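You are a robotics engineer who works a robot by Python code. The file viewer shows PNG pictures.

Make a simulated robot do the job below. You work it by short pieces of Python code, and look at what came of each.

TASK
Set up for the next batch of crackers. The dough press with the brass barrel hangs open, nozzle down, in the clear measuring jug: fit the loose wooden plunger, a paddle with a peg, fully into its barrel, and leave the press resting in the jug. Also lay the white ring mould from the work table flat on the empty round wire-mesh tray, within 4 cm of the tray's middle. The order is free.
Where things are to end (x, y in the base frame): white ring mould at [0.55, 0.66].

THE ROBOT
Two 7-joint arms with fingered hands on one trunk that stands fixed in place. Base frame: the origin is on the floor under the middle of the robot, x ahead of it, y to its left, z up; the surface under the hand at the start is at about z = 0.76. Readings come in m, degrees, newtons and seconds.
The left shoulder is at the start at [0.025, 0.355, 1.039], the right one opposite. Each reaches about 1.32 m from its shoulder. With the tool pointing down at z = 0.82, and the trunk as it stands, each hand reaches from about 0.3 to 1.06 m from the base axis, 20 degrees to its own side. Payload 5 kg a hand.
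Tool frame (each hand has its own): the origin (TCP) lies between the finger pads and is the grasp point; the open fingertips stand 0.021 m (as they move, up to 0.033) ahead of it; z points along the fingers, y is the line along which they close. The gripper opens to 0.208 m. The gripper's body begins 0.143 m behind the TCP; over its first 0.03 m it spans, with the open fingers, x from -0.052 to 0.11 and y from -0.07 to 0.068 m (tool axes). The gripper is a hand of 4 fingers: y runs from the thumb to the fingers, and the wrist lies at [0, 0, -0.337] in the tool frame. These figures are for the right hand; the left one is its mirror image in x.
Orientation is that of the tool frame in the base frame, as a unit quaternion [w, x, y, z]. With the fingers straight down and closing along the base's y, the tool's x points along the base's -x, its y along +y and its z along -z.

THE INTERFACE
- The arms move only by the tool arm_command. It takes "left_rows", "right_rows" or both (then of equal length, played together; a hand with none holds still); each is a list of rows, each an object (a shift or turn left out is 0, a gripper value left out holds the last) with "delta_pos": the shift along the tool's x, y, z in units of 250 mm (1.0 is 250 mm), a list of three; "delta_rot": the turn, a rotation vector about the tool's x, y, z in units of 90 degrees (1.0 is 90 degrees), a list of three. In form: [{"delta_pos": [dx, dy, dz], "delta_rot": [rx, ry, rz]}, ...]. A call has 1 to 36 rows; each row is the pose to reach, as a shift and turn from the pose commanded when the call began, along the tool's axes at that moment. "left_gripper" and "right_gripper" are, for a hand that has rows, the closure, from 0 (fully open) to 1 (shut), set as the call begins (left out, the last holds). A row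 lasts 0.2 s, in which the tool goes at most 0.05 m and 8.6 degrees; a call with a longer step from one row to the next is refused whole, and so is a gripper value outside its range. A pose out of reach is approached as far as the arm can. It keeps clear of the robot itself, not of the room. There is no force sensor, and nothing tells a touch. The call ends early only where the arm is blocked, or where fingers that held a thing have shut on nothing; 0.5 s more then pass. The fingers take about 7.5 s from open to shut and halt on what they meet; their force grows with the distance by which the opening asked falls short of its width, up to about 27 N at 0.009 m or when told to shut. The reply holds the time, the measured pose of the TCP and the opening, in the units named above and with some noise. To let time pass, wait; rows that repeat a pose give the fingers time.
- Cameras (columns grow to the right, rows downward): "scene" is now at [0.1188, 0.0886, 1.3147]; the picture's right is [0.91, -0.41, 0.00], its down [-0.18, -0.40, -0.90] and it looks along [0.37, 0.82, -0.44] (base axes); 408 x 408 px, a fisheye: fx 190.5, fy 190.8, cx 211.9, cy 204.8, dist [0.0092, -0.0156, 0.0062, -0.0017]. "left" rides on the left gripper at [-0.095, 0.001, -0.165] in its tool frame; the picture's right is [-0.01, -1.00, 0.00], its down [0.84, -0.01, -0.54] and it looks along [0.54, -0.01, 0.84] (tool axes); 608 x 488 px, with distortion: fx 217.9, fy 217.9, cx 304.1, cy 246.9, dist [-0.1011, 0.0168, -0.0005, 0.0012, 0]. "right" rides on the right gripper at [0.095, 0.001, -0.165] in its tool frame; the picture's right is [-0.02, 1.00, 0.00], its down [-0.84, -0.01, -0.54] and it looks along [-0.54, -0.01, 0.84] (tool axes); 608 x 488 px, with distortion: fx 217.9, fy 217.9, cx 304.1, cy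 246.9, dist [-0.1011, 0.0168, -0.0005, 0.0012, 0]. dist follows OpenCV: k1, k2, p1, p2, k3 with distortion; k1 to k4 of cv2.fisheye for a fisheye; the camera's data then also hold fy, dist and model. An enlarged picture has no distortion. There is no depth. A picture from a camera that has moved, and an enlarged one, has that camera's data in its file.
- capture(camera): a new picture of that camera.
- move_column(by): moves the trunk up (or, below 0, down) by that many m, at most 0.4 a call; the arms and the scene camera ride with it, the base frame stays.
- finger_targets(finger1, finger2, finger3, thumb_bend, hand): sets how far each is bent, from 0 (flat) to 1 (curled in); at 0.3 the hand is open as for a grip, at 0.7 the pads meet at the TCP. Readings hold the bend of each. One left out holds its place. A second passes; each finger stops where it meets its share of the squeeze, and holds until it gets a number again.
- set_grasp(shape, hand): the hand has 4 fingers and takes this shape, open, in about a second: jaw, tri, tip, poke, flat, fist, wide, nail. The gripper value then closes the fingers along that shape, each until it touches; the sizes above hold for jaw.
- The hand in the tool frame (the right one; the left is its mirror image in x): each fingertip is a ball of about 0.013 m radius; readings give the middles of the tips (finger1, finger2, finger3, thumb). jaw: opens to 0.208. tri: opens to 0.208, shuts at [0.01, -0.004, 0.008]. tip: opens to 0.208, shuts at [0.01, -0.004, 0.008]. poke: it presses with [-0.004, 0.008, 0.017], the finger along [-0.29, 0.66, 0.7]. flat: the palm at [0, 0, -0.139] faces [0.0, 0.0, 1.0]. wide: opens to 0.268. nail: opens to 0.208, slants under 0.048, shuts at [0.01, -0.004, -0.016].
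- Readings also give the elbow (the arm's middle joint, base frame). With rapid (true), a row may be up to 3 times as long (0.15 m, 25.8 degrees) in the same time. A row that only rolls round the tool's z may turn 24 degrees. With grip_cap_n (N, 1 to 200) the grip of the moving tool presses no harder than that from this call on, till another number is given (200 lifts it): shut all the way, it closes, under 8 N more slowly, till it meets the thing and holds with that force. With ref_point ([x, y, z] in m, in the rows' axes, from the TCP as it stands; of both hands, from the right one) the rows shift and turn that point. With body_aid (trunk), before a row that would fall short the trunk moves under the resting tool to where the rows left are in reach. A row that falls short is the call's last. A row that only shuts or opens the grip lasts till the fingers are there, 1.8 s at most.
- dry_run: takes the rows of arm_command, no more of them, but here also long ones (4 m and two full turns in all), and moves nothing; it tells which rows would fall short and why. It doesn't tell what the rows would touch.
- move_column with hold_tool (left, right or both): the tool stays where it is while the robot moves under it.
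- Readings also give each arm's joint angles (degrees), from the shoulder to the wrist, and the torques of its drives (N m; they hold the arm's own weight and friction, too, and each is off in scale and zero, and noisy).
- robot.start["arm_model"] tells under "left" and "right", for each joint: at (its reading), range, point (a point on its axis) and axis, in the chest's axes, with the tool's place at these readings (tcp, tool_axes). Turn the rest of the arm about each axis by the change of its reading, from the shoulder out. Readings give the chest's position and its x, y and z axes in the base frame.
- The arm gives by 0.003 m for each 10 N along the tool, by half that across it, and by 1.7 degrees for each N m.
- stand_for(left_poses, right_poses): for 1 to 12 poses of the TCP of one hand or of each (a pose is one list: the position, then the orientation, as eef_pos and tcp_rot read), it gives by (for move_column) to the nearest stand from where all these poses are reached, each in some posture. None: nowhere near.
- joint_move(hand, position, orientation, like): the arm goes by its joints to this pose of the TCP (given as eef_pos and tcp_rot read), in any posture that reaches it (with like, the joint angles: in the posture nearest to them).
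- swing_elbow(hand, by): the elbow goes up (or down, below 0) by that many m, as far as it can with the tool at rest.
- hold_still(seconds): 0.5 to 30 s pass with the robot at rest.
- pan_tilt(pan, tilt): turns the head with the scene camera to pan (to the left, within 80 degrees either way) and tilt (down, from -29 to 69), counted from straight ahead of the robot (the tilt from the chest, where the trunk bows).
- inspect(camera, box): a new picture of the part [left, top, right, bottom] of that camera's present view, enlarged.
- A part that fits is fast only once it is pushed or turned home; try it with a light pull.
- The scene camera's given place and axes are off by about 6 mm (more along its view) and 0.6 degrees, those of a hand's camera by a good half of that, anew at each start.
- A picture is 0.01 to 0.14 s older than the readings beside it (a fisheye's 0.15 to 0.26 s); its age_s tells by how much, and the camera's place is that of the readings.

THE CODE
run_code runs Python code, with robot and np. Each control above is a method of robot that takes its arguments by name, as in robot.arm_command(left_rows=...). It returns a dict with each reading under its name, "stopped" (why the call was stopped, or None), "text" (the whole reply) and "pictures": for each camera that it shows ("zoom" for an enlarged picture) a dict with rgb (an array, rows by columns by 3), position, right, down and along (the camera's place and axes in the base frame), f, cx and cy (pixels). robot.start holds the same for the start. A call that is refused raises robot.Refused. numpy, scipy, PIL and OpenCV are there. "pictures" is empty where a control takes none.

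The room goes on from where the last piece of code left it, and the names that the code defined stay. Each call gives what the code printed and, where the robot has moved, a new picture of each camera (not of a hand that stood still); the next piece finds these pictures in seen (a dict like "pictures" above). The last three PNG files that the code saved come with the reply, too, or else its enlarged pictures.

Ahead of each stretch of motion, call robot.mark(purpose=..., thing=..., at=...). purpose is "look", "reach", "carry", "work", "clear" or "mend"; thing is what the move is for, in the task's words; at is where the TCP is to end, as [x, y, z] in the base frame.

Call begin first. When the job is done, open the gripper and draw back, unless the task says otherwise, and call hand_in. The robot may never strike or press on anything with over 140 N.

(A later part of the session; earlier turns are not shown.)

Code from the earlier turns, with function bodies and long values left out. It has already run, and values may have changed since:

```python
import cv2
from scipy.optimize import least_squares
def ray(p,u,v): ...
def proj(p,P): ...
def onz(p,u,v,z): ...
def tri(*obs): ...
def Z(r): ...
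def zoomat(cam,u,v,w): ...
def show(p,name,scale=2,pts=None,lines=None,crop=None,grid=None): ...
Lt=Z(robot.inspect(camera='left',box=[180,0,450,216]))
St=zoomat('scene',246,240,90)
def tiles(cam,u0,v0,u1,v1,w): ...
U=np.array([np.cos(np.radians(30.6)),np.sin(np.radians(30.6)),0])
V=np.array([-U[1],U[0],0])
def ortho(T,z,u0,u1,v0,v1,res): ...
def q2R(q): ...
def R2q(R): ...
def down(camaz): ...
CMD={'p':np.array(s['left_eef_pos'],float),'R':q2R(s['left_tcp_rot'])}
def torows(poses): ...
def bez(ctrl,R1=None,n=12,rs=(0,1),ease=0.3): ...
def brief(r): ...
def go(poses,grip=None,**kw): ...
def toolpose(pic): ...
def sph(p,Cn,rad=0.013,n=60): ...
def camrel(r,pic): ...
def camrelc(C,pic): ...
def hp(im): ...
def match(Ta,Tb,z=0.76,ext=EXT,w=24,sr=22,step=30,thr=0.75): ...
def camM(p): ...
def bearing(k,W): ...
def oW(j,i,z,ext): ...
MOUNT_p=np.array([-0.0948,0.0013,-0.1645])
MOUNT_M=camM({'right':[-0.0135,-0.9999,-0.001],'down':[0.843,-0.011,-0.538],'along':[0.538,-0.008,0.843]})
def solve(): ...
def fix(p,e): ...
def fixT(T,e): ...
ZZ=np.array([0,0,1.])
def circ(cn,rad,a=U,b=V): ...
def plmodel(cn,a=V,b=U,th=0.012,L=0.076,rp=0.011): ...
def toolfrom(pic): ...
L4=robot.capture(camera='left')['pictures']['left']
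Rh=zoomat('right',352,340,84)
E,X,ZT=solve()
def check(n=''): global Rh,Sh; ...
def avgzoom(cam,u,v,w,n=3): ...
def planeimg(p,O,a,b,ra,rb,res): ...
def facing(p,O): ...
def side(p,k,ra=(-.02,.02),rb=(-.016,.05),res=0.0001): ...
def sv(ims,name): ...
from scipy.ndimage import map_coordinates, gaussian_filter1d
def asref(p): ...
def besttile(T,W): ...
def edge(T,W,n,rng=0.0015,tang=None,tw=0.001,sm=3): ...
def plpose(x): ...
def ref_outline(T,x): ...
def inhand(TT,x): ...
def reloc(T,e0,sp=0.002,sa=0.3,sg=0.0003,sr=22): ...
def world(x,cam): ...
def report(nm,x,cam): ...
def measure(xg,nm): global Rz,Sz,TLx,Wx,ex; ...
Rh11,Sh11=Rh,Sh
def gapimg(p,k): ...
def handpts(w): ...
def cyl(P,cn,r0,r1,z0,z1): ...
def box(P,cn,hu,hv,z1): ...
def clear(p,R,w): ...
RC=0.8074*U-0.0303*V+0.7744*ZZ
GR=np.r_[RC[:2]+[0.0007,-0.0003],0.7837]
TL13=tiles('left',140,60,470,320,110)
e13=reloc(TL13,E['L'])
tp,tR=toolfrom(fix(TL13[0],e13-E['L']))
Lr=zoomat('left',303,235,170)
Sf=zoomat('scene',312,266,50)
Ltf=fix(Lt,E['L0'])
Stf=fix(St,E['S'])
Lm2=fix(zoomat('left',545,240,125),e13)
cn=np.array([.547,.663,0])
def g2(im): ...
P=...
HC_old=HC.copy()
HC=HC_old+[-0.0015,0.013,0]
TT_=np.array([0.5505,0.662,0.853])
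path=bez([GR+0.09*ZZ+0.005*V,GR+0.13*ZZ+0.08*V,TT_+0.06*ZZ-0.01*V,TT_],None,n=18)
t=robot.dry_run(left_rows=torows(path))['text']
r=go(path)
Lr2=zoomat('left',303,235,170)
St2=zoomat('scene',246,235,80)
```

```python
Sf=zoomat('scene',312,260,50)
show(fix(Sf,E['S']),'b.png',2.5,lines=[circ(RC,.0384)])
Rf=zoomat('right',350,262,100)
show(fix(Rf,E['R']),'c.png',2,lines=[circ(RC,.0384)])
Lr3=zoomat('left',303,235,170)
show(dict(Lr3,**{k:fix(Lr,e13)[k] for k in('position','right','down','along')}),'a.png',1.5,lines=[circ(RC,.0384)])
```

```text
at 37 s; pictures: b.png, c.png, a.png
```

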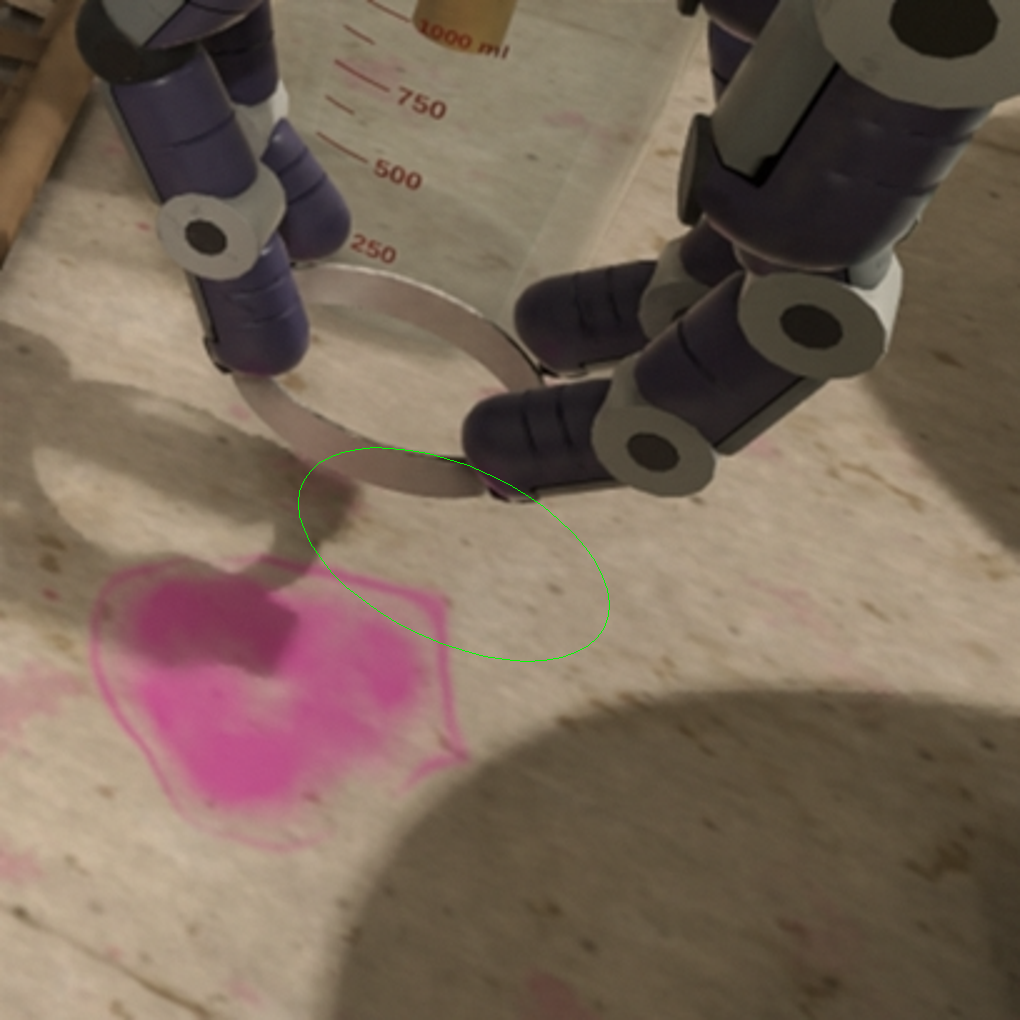

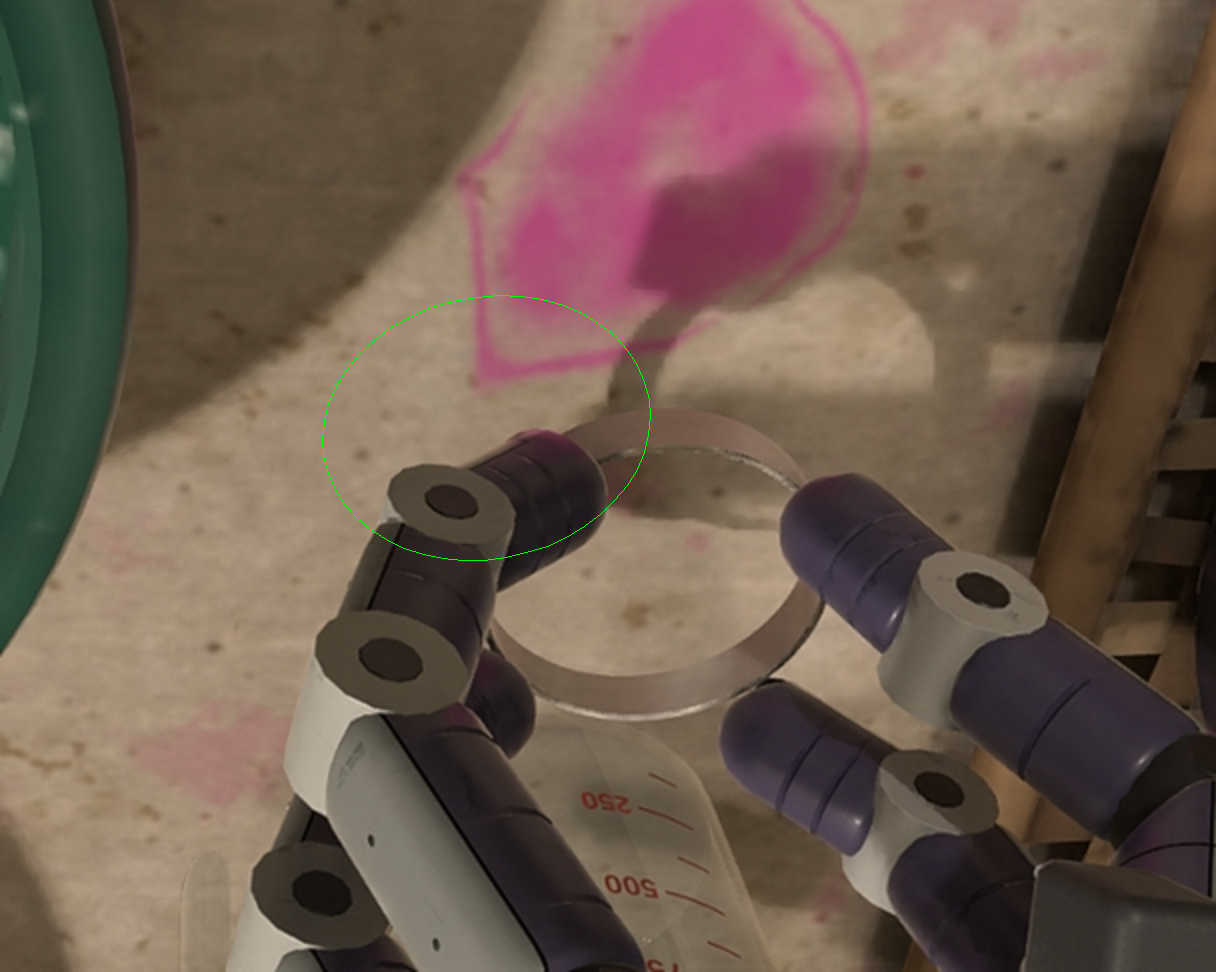

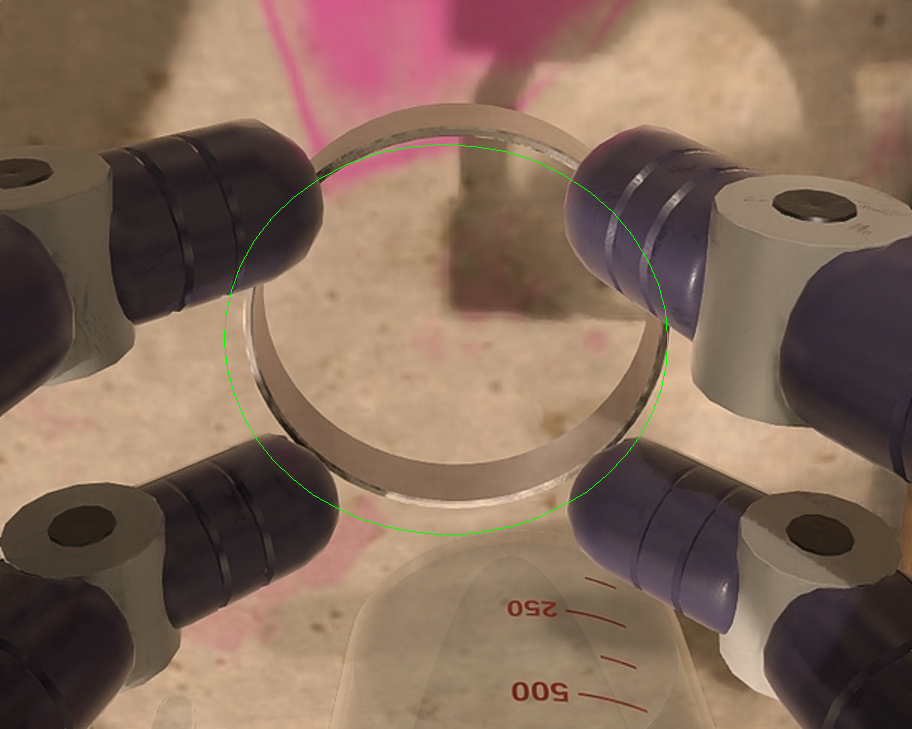

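```python
import time
time.sleep(1.0)
rr=robot.inspect(camera='left',box=[218,167,388,303]);Lr4=Z(rr);print(rr.get('taken'),rr['text'])
def gray(p):return cv2.cvtColor(np.asarray(p['rgb']).astype(np.uint8),cv2.COLOR_RGB2GRAY).astype(np.float32)
for p in (Lr2,Lr3,Lr4):
    g=gray(p);out=[]
    for (y0,y1,x0,x1) in ((62,76,295,315),(303,316,295,315),(334,344,295,315)):
        pr=abs(gaussian_filter1d(g[:,x0:x1].mean(1),1,order=1))[y0:y1];i=pr[1:-1].argmax()+1
        out.append(round(y0+i+(pr[i-1]-pr[i+1])/(2*(pr[i-1]-2*pr[i]+pr[i+1])),2))
    print(p['f'],p['cy'],out)
def astool(p): return fix(dict(p,position=MOUNT_p,right=MOUNT_M[:,0],down=MOUNT_M[:,1],along=MOUNT_M[:,2]),E['L'])
def fitring(p,pts):
    p=astool(p)
    def f(x):
        n=np.array([x[3],x[4],1.]);o=[]
        for q in pts:
            o_,d_=ray(p,*q);P=o_+d_*((x[:3]-o_)@n)/(d_@n);o.append(np.linalg.norm(P-x[:3])-.0384)
        return np.r_[np.array(o)/.0002,x[3:]/0.03]
    return least_squares(f,[0,0,.01,0,0]).x
print('before',fitring(Lr,[(151,228),(444,230),(298,98.5),(302,359),(205,333),(395,326)]))
xr=fitring(Lr2,[(162,212),(445,218),(305,84.5),(305,338.5),(225,316),(380,317),(225,107),(378,102)]);print('now',xr)
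```

```text
None 3.48 times; it has an f, cx and cy of its own
757.3 286.2 [np.float64(68.24), np.float64(308.95), np.float64(362.03)]
757.3 286.2 [np.float64(68.24), np.float64(308.95), np.float64(362.47)]
757.3 286.2 [np.float64(68.24), np.float64(308.95), np.float64(378.88)]
before [0.0008 0.0003 0.0102 0.0154 0.0412]
now [ 0.0002 -0.0013  0.0198  0.0058  0.0202]
at 37 s; pictures: 400_zoom.png
```

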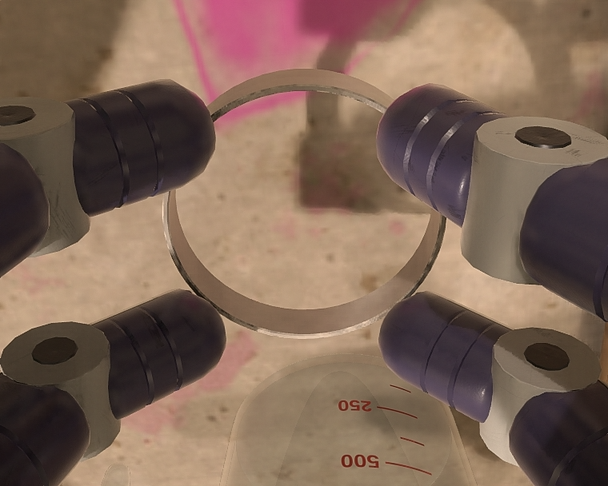

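```python
CMD['R']=down(205)
TT_=np.array([0.5505,0.662,0.855])
P_=CMD['p'].copy()
path=bez([P_+0.02*ZZ+0.04*V,TT_+0.012*ZZ-0.06*V,TT_],None,n=15,ease=0.35)
for p,R in path:print(round(p@U,3),round(p@V,3),round(p[2]-.0331,3),min(clear(p,R,.047).values()))
robot.mark(purpose='carry',thing='white ring mould',at=[0.55,0.662,0.846])
r=go(path)
Lr5=zoomat('left',303,235,170)
show(astool(Lr5),'a.png',2,lines=[circ(xr[:3],.0384)])
Lm3=zoomat('left',303,110,220)
St2=zoomat('scene',246,235,50);show(St2,'b.png',2.5)
```

```text
0.807 -0.0 0.816 0.046
0.807 0.009 0.819 0.052
0.808 0.024 0.822 0.055
0.808 0.044 0.825 0.05
0.808 0.07 0.827 0.046
0.809 0.099 0.829 0.047
0.809 0.128 0.83 0.055
0.809 0.157 0.83 0.068
0.81 0.186 0.83 0.084
0.81 0.214 0.829 0.093
0.81 0.241 0.828 0.099
0.811 0.261 0.826 0.107
0.811 0.276 0.824 0.115
0.811 0.286 0.823 0.12
0.811 0.29 0.822 0.123
stopped None clock 40.9
left_eef_pos [0.5502, 0.6609, 0.8572]
left_tcp_rot [-0.002, 0.976, 0.216, -0.001]
left_width 0.0465
left_bend [0.63, 0.63, 0.62, 0.62]
left_fingertips [[-0.0289, 0.0333, 0.0066], [0.0292, 0.0328, 0.0073], [0.0293, -0.0347, 0.0078], [-0.0291, -0.0312, 0.0059]]
left_joint angles [-18.6, 107.2, 26.2, 109.4, -72.9, 89.8, 141.0]
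left_joint torques [32.04, 40.65, 30.62, -5.62, 0.21, -0.18, 0.41]
left_elbow [0.1131, 0.8372, 1.1875]
chest position [0.0057, -0.0008, 1.0409]
right_eef_pos [0.5491, 0.1576, 1.1044]
cmd [0.5505 0.662  0.855 ] err [-0.0003 -0.0011  0.0022] [ 0.2486 -0.0623  0.0419]
at 41 s; pictures: scene, left, a.png, b.png
```

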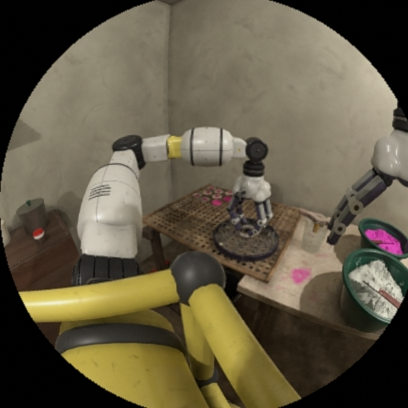

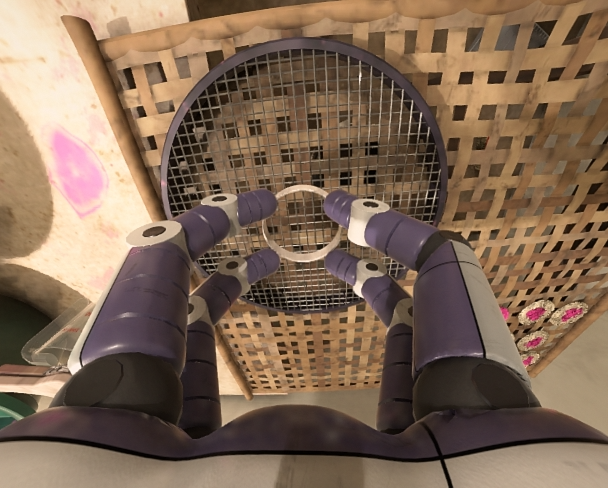

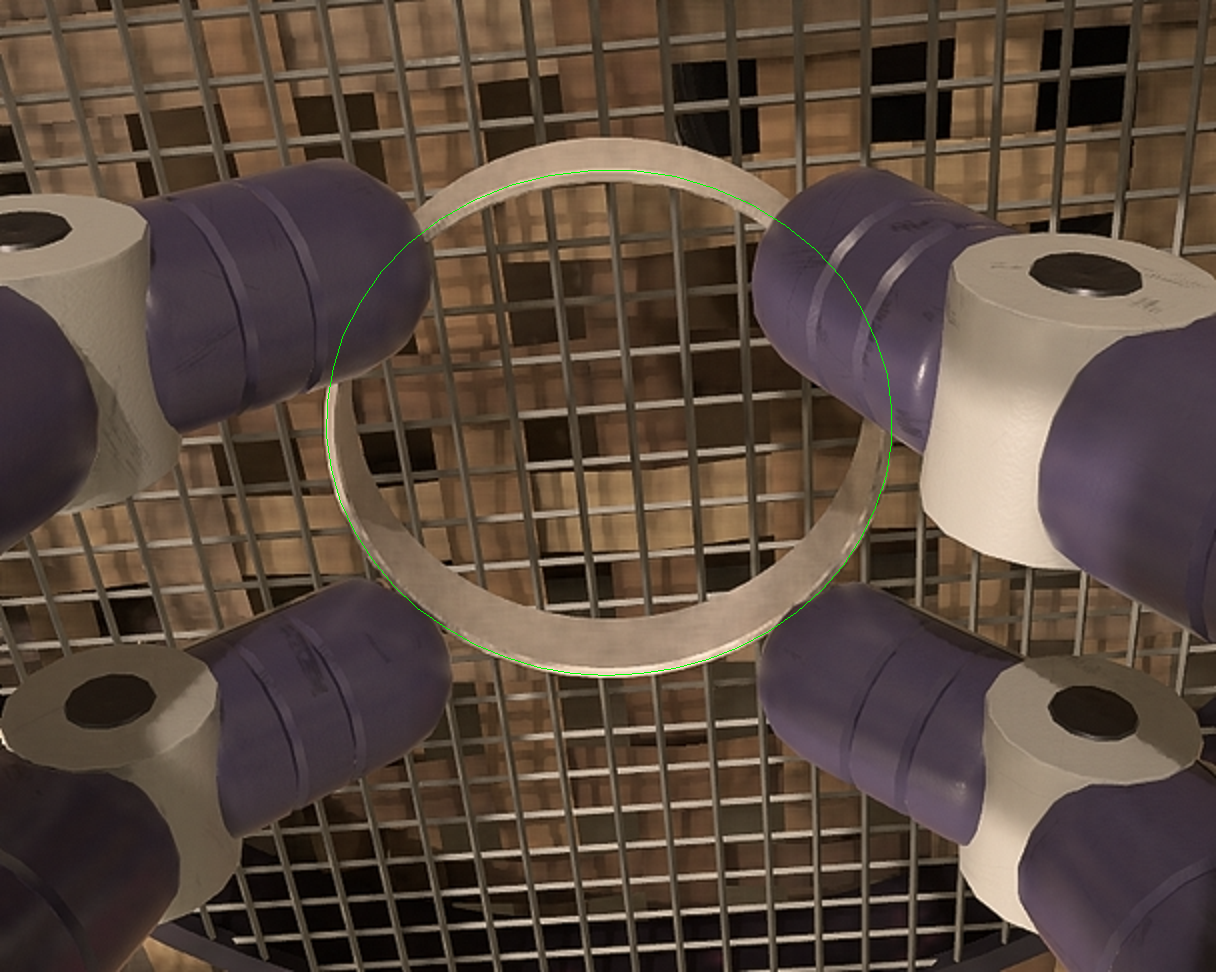

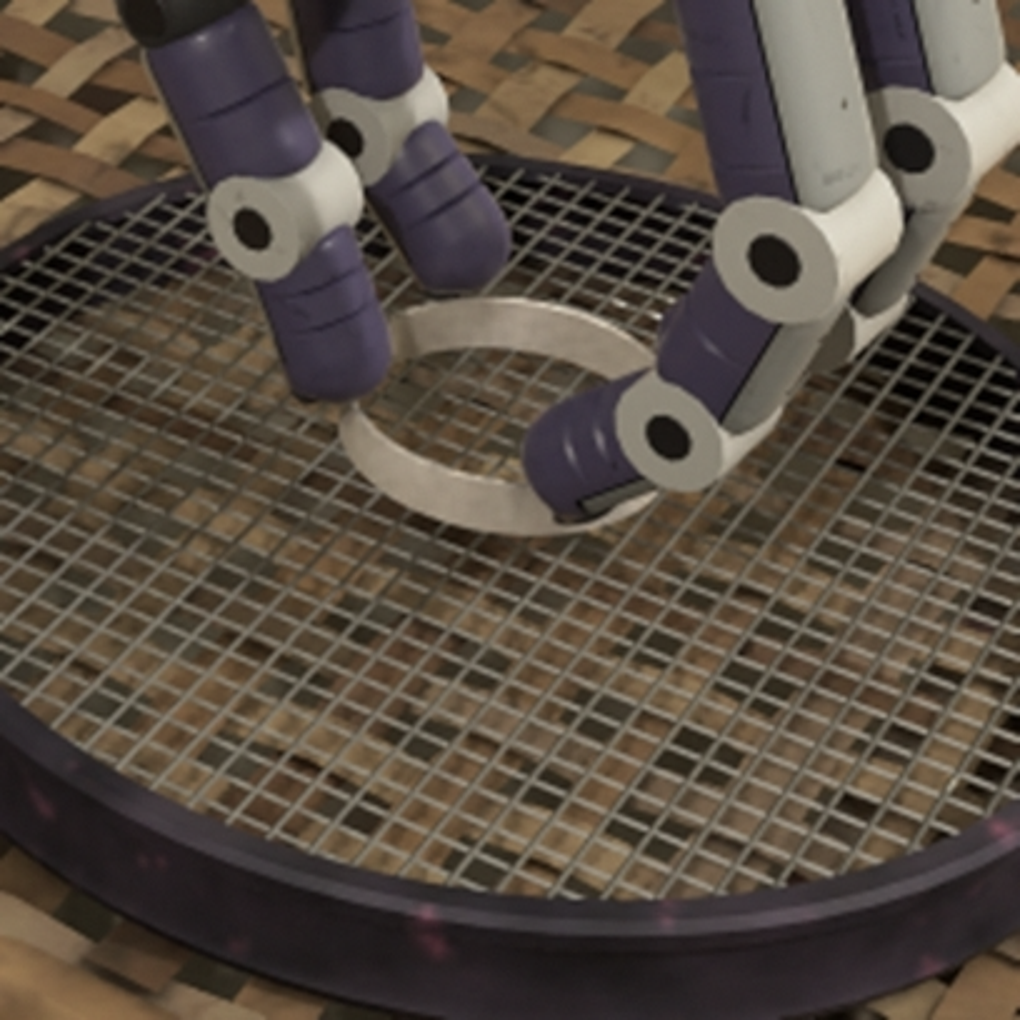

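```python
def pitch(im,res):
    g=g2(im);g=g*np.hanning(g.shape[0])[:,None]*np.hanning(g.shape[1])[None]
    yy,xx=np.mgrid[:g.shape[0],:g.shape[1]]*res
    from scipy.optimize import minimize
    N=2048;F=abs(np.fft.fft2(g,(N,N)));fx=np.fft.fftfreq(N,res);FX,FY=np.meshgrid(fx,fx)
    out=[]
    for h in (2,3):
        m=(FX>h*90)&(FX<h*112)&(abs(FY)<h*20);i=np.argmax(F*m);k0=[FX.ravel()[i],FY.ravel()[i]]
        k=minimize(lambda k:-abs(np.sum(g*np.exp(-2j*np.pi*(k[0]*xx+k[1]*yy)))),k0,method='Nelder-Mead').x
        out.append(h/np.hypot(*k))
    return np.array(out)
p0=pitch(planeimg(Ltf,np.array([.55,.663,.814]),V,U,(-.09,.09),(-.09,.09),.0004)[0],.0004)
p1=pitch(planeimg(astool(Lm3),np.array([-.08,0,.042]),np.array([0,1.,0]),np.array([1.,0,0]),(-.065,.065),(-.03,.03),.0004)[0],.0004)
print(p0,p1)
cz=astool(Lm3)['position'][2]
dz=cz+(0.042-cz)*p0/p1
print('mesh in tool z',dz,'gap',dz-0.0198-0.0133,'mesh z',0.8565-dz)
```

```text
[0.0089 0.0089] [0.0089 0.0088]
mesh in tool z [0.0433 0.0442] gap [0.0102 0.0111] mesh z [0.8132 0.8123]
at 41 s; pictures: none, as the robot has not moved
```

```python
P_=CMD['p'].copy();Rq=CMD['R']
robot.mark(purpose='carry',thing='white ring mould',at=[0.55,0.662,0.846])
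r=go([(P_-dz*ZZ,Rq) for dz in (0.003,0.0065,0.009,0.0102)])
robot.mark(purpose='clear',thing='white ring mould',at=[0.53,0.65,0.99])
r=go([(CMD['p'],Rq)],grip=0.63)
assert r['left_width']>0.07
r=go(bez([CMD['p']+0.08*ZZ,np.array([0.53,0.65,0.99])],None,n=10),grip=0.3)
L15=robot.capture(camera='left')['pictures']['left']
Lq=fix(zoomat('left',303,190,230),E['L'])
show(Lq,'c.png',2,lines=[circ(np.array([.55,.66,.826]),.0384),circ(np.array([.5498,.664,.814]),.148)])
HC=HC_old;check()
```

```text
stopped None clock 41.8
left_eef_pos [0.5511, 0.6632, 0.847]
left_tcp_rot [-0.002, 0.976, 0.216, -0.001]
left_width 0.0465
left_bend [0.63, 0.63, 0.62, 0.62]
left_fingertips [[-0.0289, 0.0333, 0.0066], [0.0292, 0.0328, 0.0073], [0.0293, -0.0347, 0.0078], [-0.0291, -0.0312, 0.0059]]
left_joint angles [-19.1, 107.1, 25.7, 109.6, -73.5, 89.1, 141.0]
left_joint torques [32.96, 40.45, 31.1, -5.95, 0.3, -0.27, 0.35]
left_elbow [0.1138, 0.8359, 1.1847]
chest position [0.0058, -0.0007, 1.0409]
right_eef_pos [0.5491, 0.1577, 1.1042]
cmd [0.5505 0.662  0.8448] err [0.0006 0.0012 0.0022] [ 0.2486 -0.0623  0.0419]
stopped None clock 42.9
left_eef_pos [0.5511, 0.6631, 0.8471]
left_tcp_rot [-0.002, 0.976, 0.216, -0.001]
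left_width 0.0757
left_bend [0.55, 0.55, 0.55, 0.55]
left_fingertips [[-0.0286, 0.051, 0.0087], [0.0281, 0.0512, 0.0077], [0.0295, -0.0513, 0.0084], [-0.0284, -0.0505, 0.0093]]
left_joint angles [-19.0, 107.0, 25.7, 109.6, -73.5, 89.1, 141.0]
left_joint torques [33.02, 40.47, 30.23, -6.07, 0.39, -0.3, 0.28]
left_elbow [0.1112, 0.8358, 1.1831]
chest position [0.0058, -0.0007, 1.0409]
right_eef_pos [0.5491, 0.1577, 1.1042]
cmd [0.5505 0.662  0.8448] err [0.0006 0.0011 0.0023] [ 0.2486 -0.0623  0.0419]
stopped None clock 45.3
left_eef_pos [0.5316, 0.6502, 0.9916]
left_tcp_rot [-0.003, 0.976, 0.216, 0.0]
left_width 0.1442
left_bend [0.42, 0.42, 0.42, 0.42]
left_fingertips [[-0.0289, 0.0859, 0.0073], [0.0288, 0.085, 0.0076], [0.0291, -0.0851, 0.0082], [-0.029, -0.0855, 0.0094]]
left_joint angles [-11.9, 111.7, 31.1, 105.5, -64.9, 99.8, 140.9]
left_joint torques [31.19, 40.58, 27.53, -9.26, 0.31, -0.12, 0.22]
left_elbow [0.1028, 0.823, 1.2343]
chest position [0.0054, -0.0006, 1.0406]
right_eef_pos [0.5493, 0.1575, 1.104]
cmd [0.53 0.65 0.99] err [0.0016 0.0002 0.0016] [0.3358 0.0744 0.0419]
at 45 s; pictures: scene, left, c.png, a.png, b.png
```

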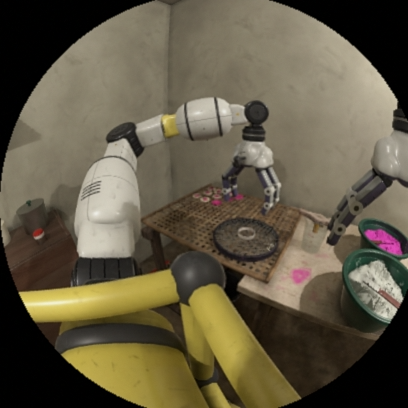

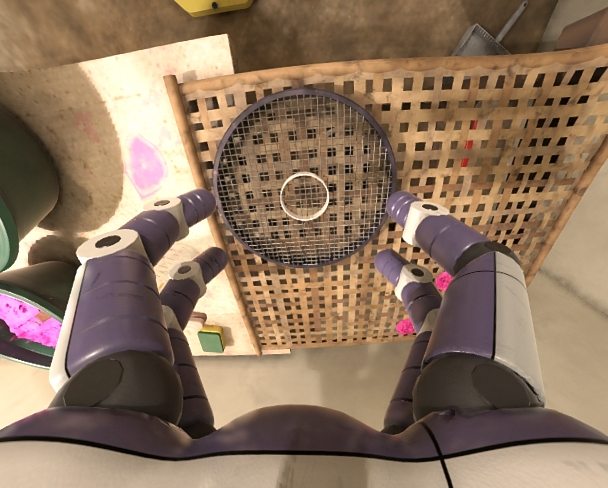

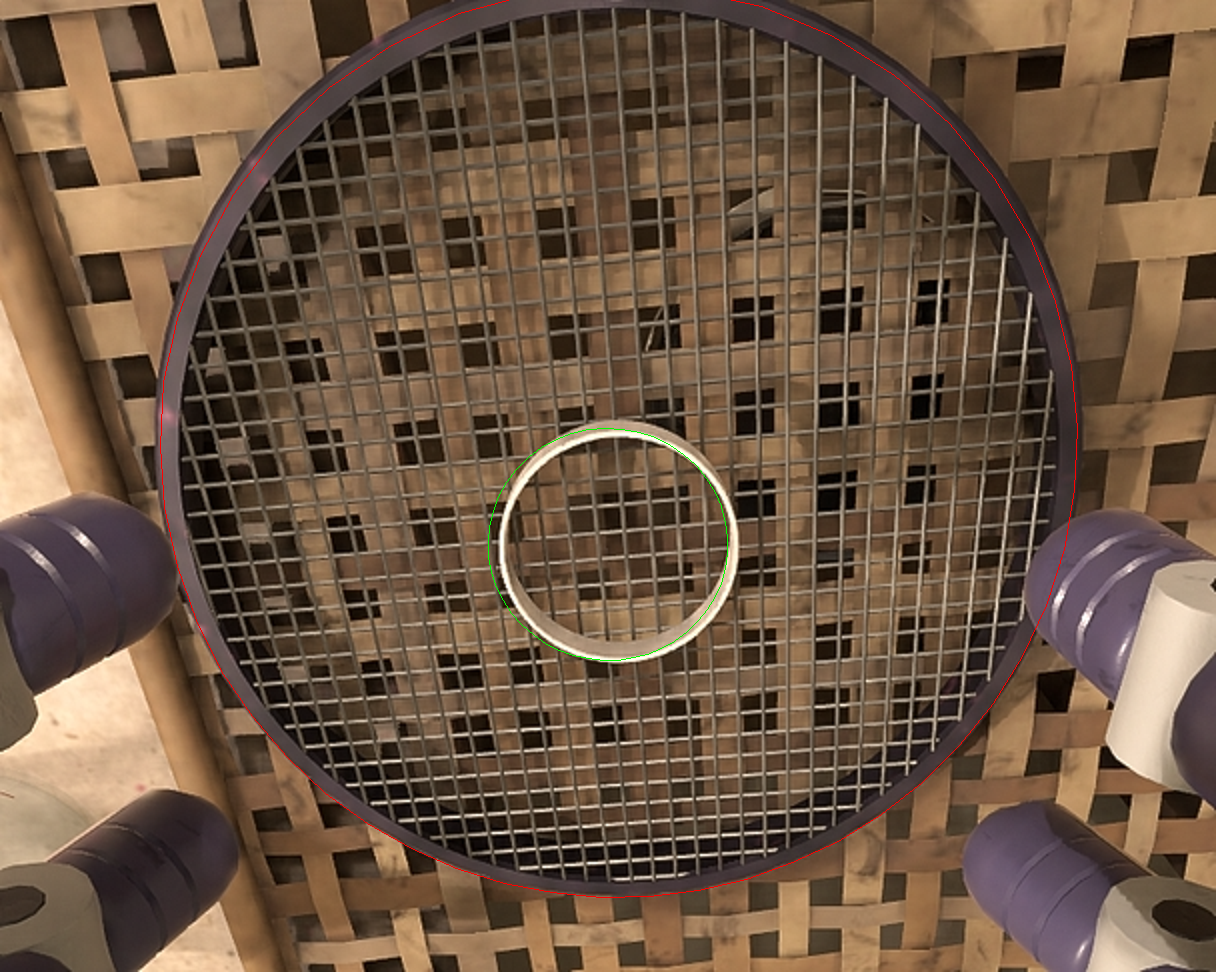

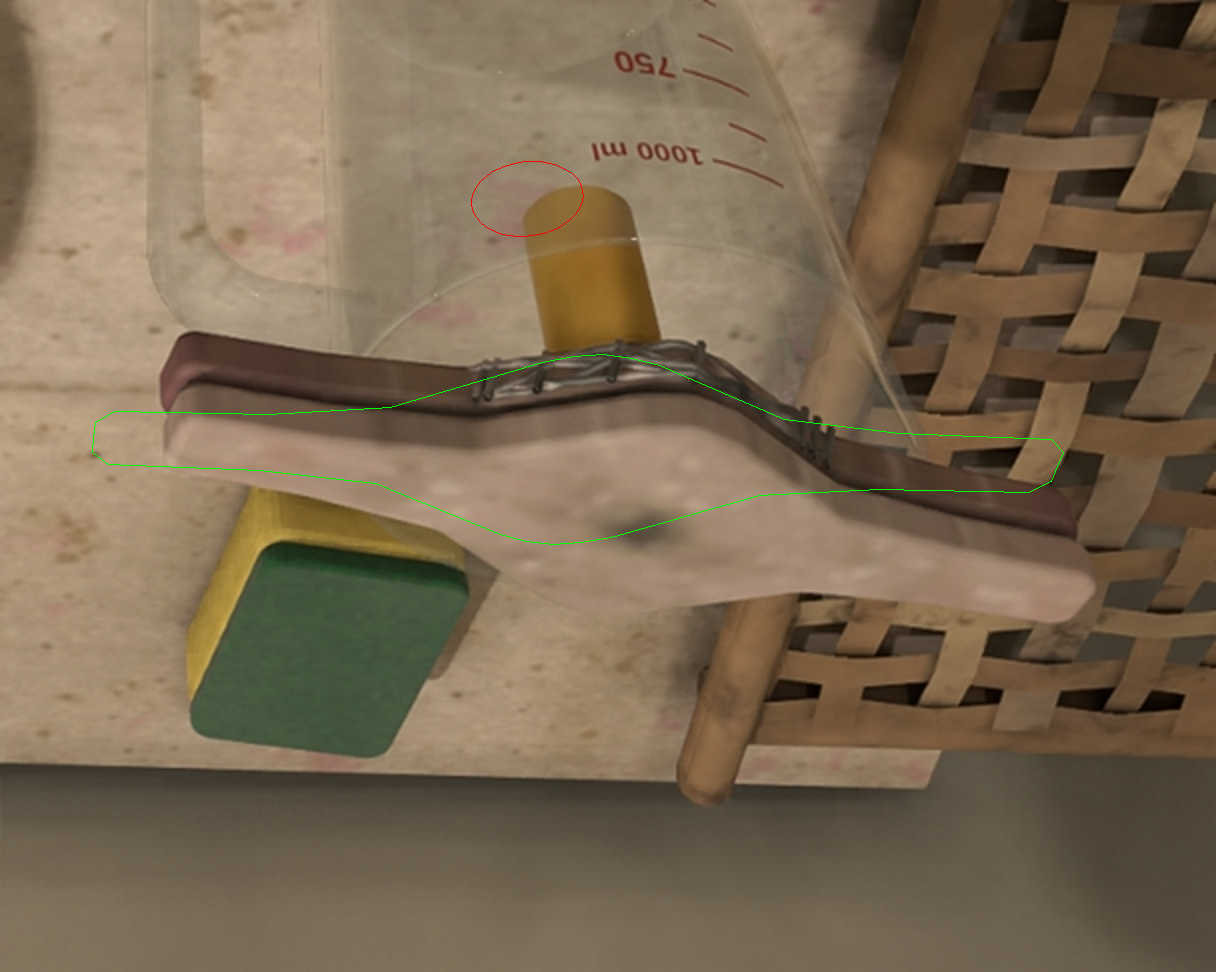

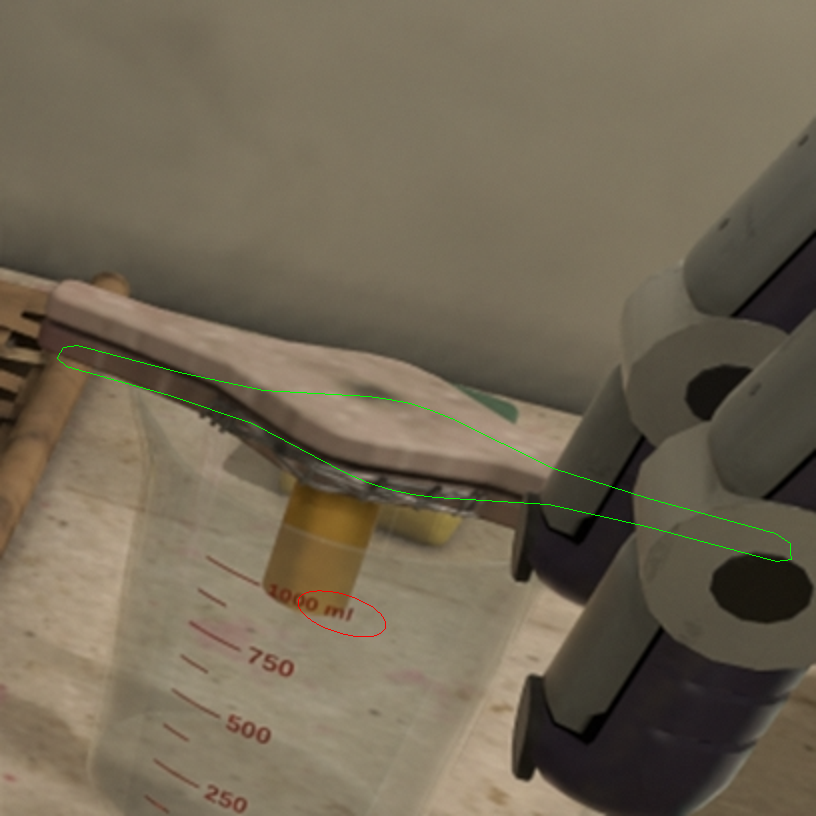

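```python
print('ring',onz(Lq,309.5,274,.826))
a_=onz(fix(Rh,E['R']),85,220,0.9287);b_=onz(fix(Rh,E['R']),543,298,0.9287);m_=(a_+b_)/2
print('press shift',m_-HC_old,'turn',np.degrees(np.arctan2(*(b_-a_)[1::-1]))-120.6)
lg=(b_-a_)/np.linalg.norm(b_-a_);wd=np.cross(lg,ZZ)
sv([gapimg(Rh11,'R'),planeimg(fix(Rh,E['R']),np.r_[m_[:2],HC_old[2]]-0.0092*wd,-lg,ZZ,(0.05,0.11),(-0.016,0.028),0.0001)[0]],'a.png')
show(zoomat('scene',246,232,90),'b.png',2)
show(robot.capture(camera='right')['pictures']['right'],'c.png',1.5)
```

```text
ring [0.5476 0.6629 0.826 ]
press shift [-0.0017  0.0126  0.0111] turn -12.398222804323325
at 45 s; pictures: a.png, b.png, c.png
```

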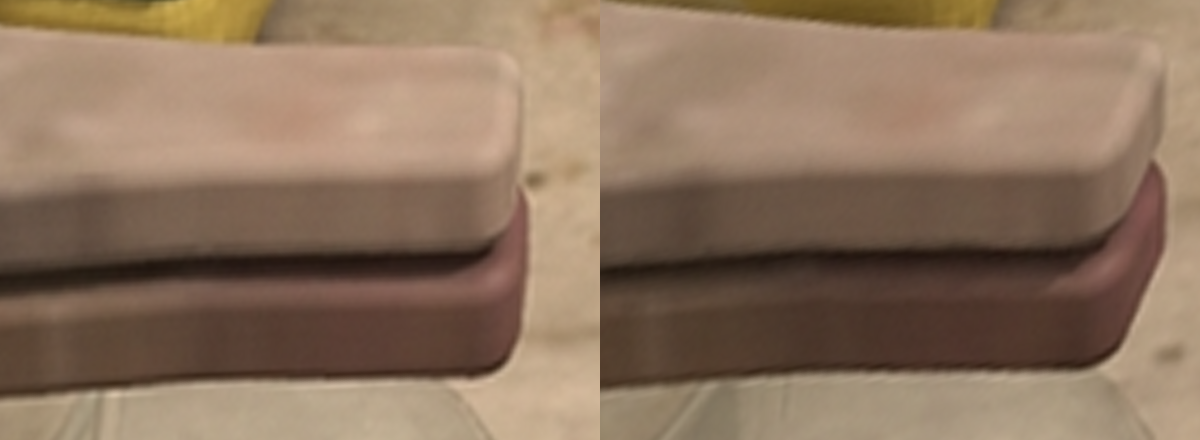

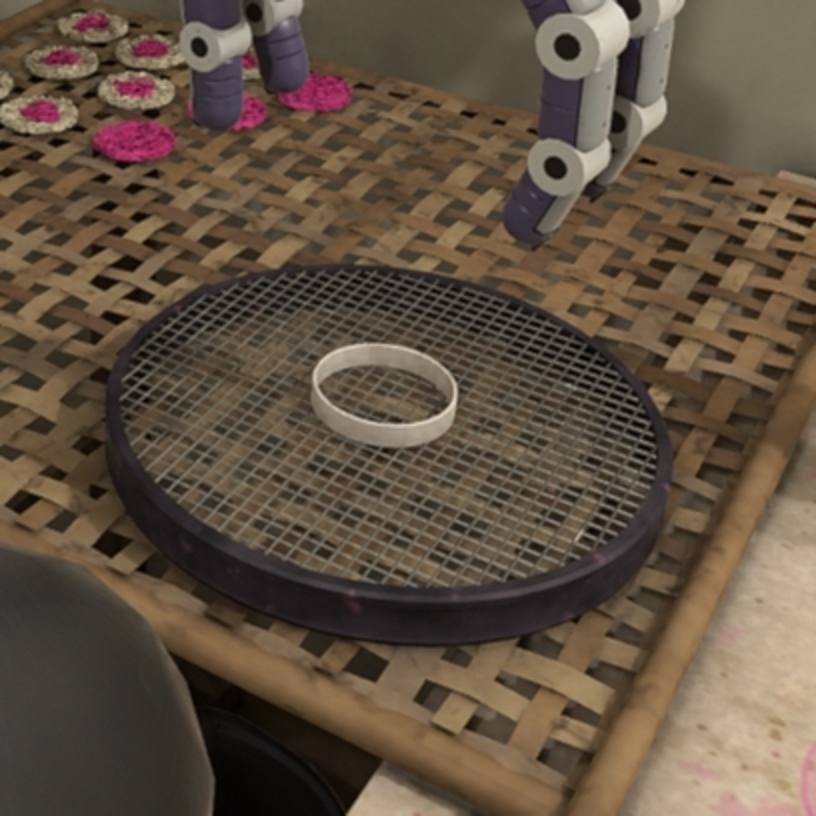

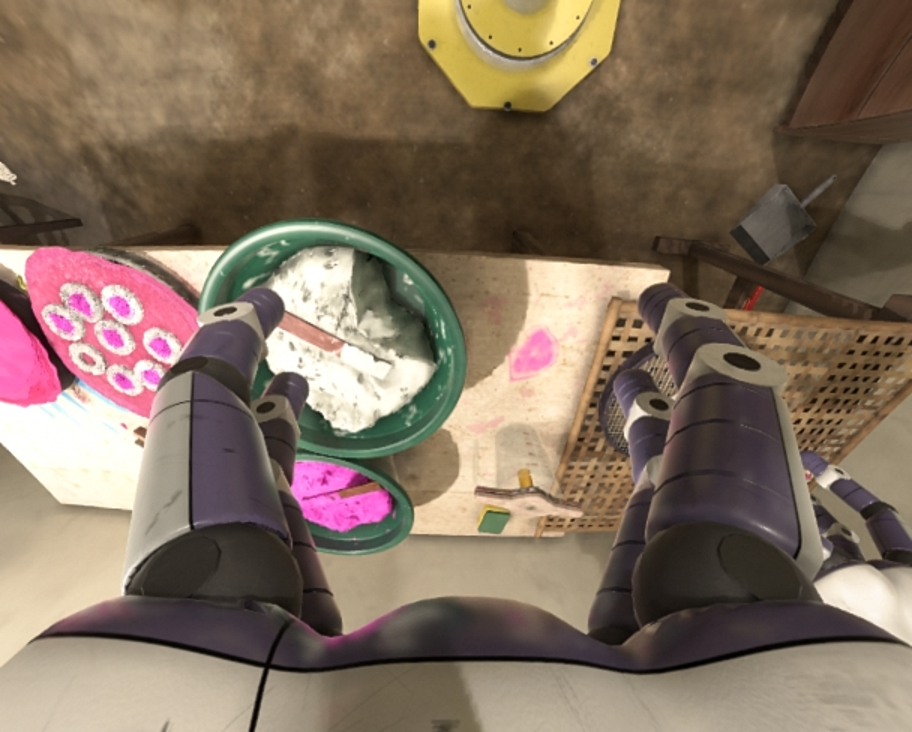

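Request:
hand_in()

```text
Handed in.
```

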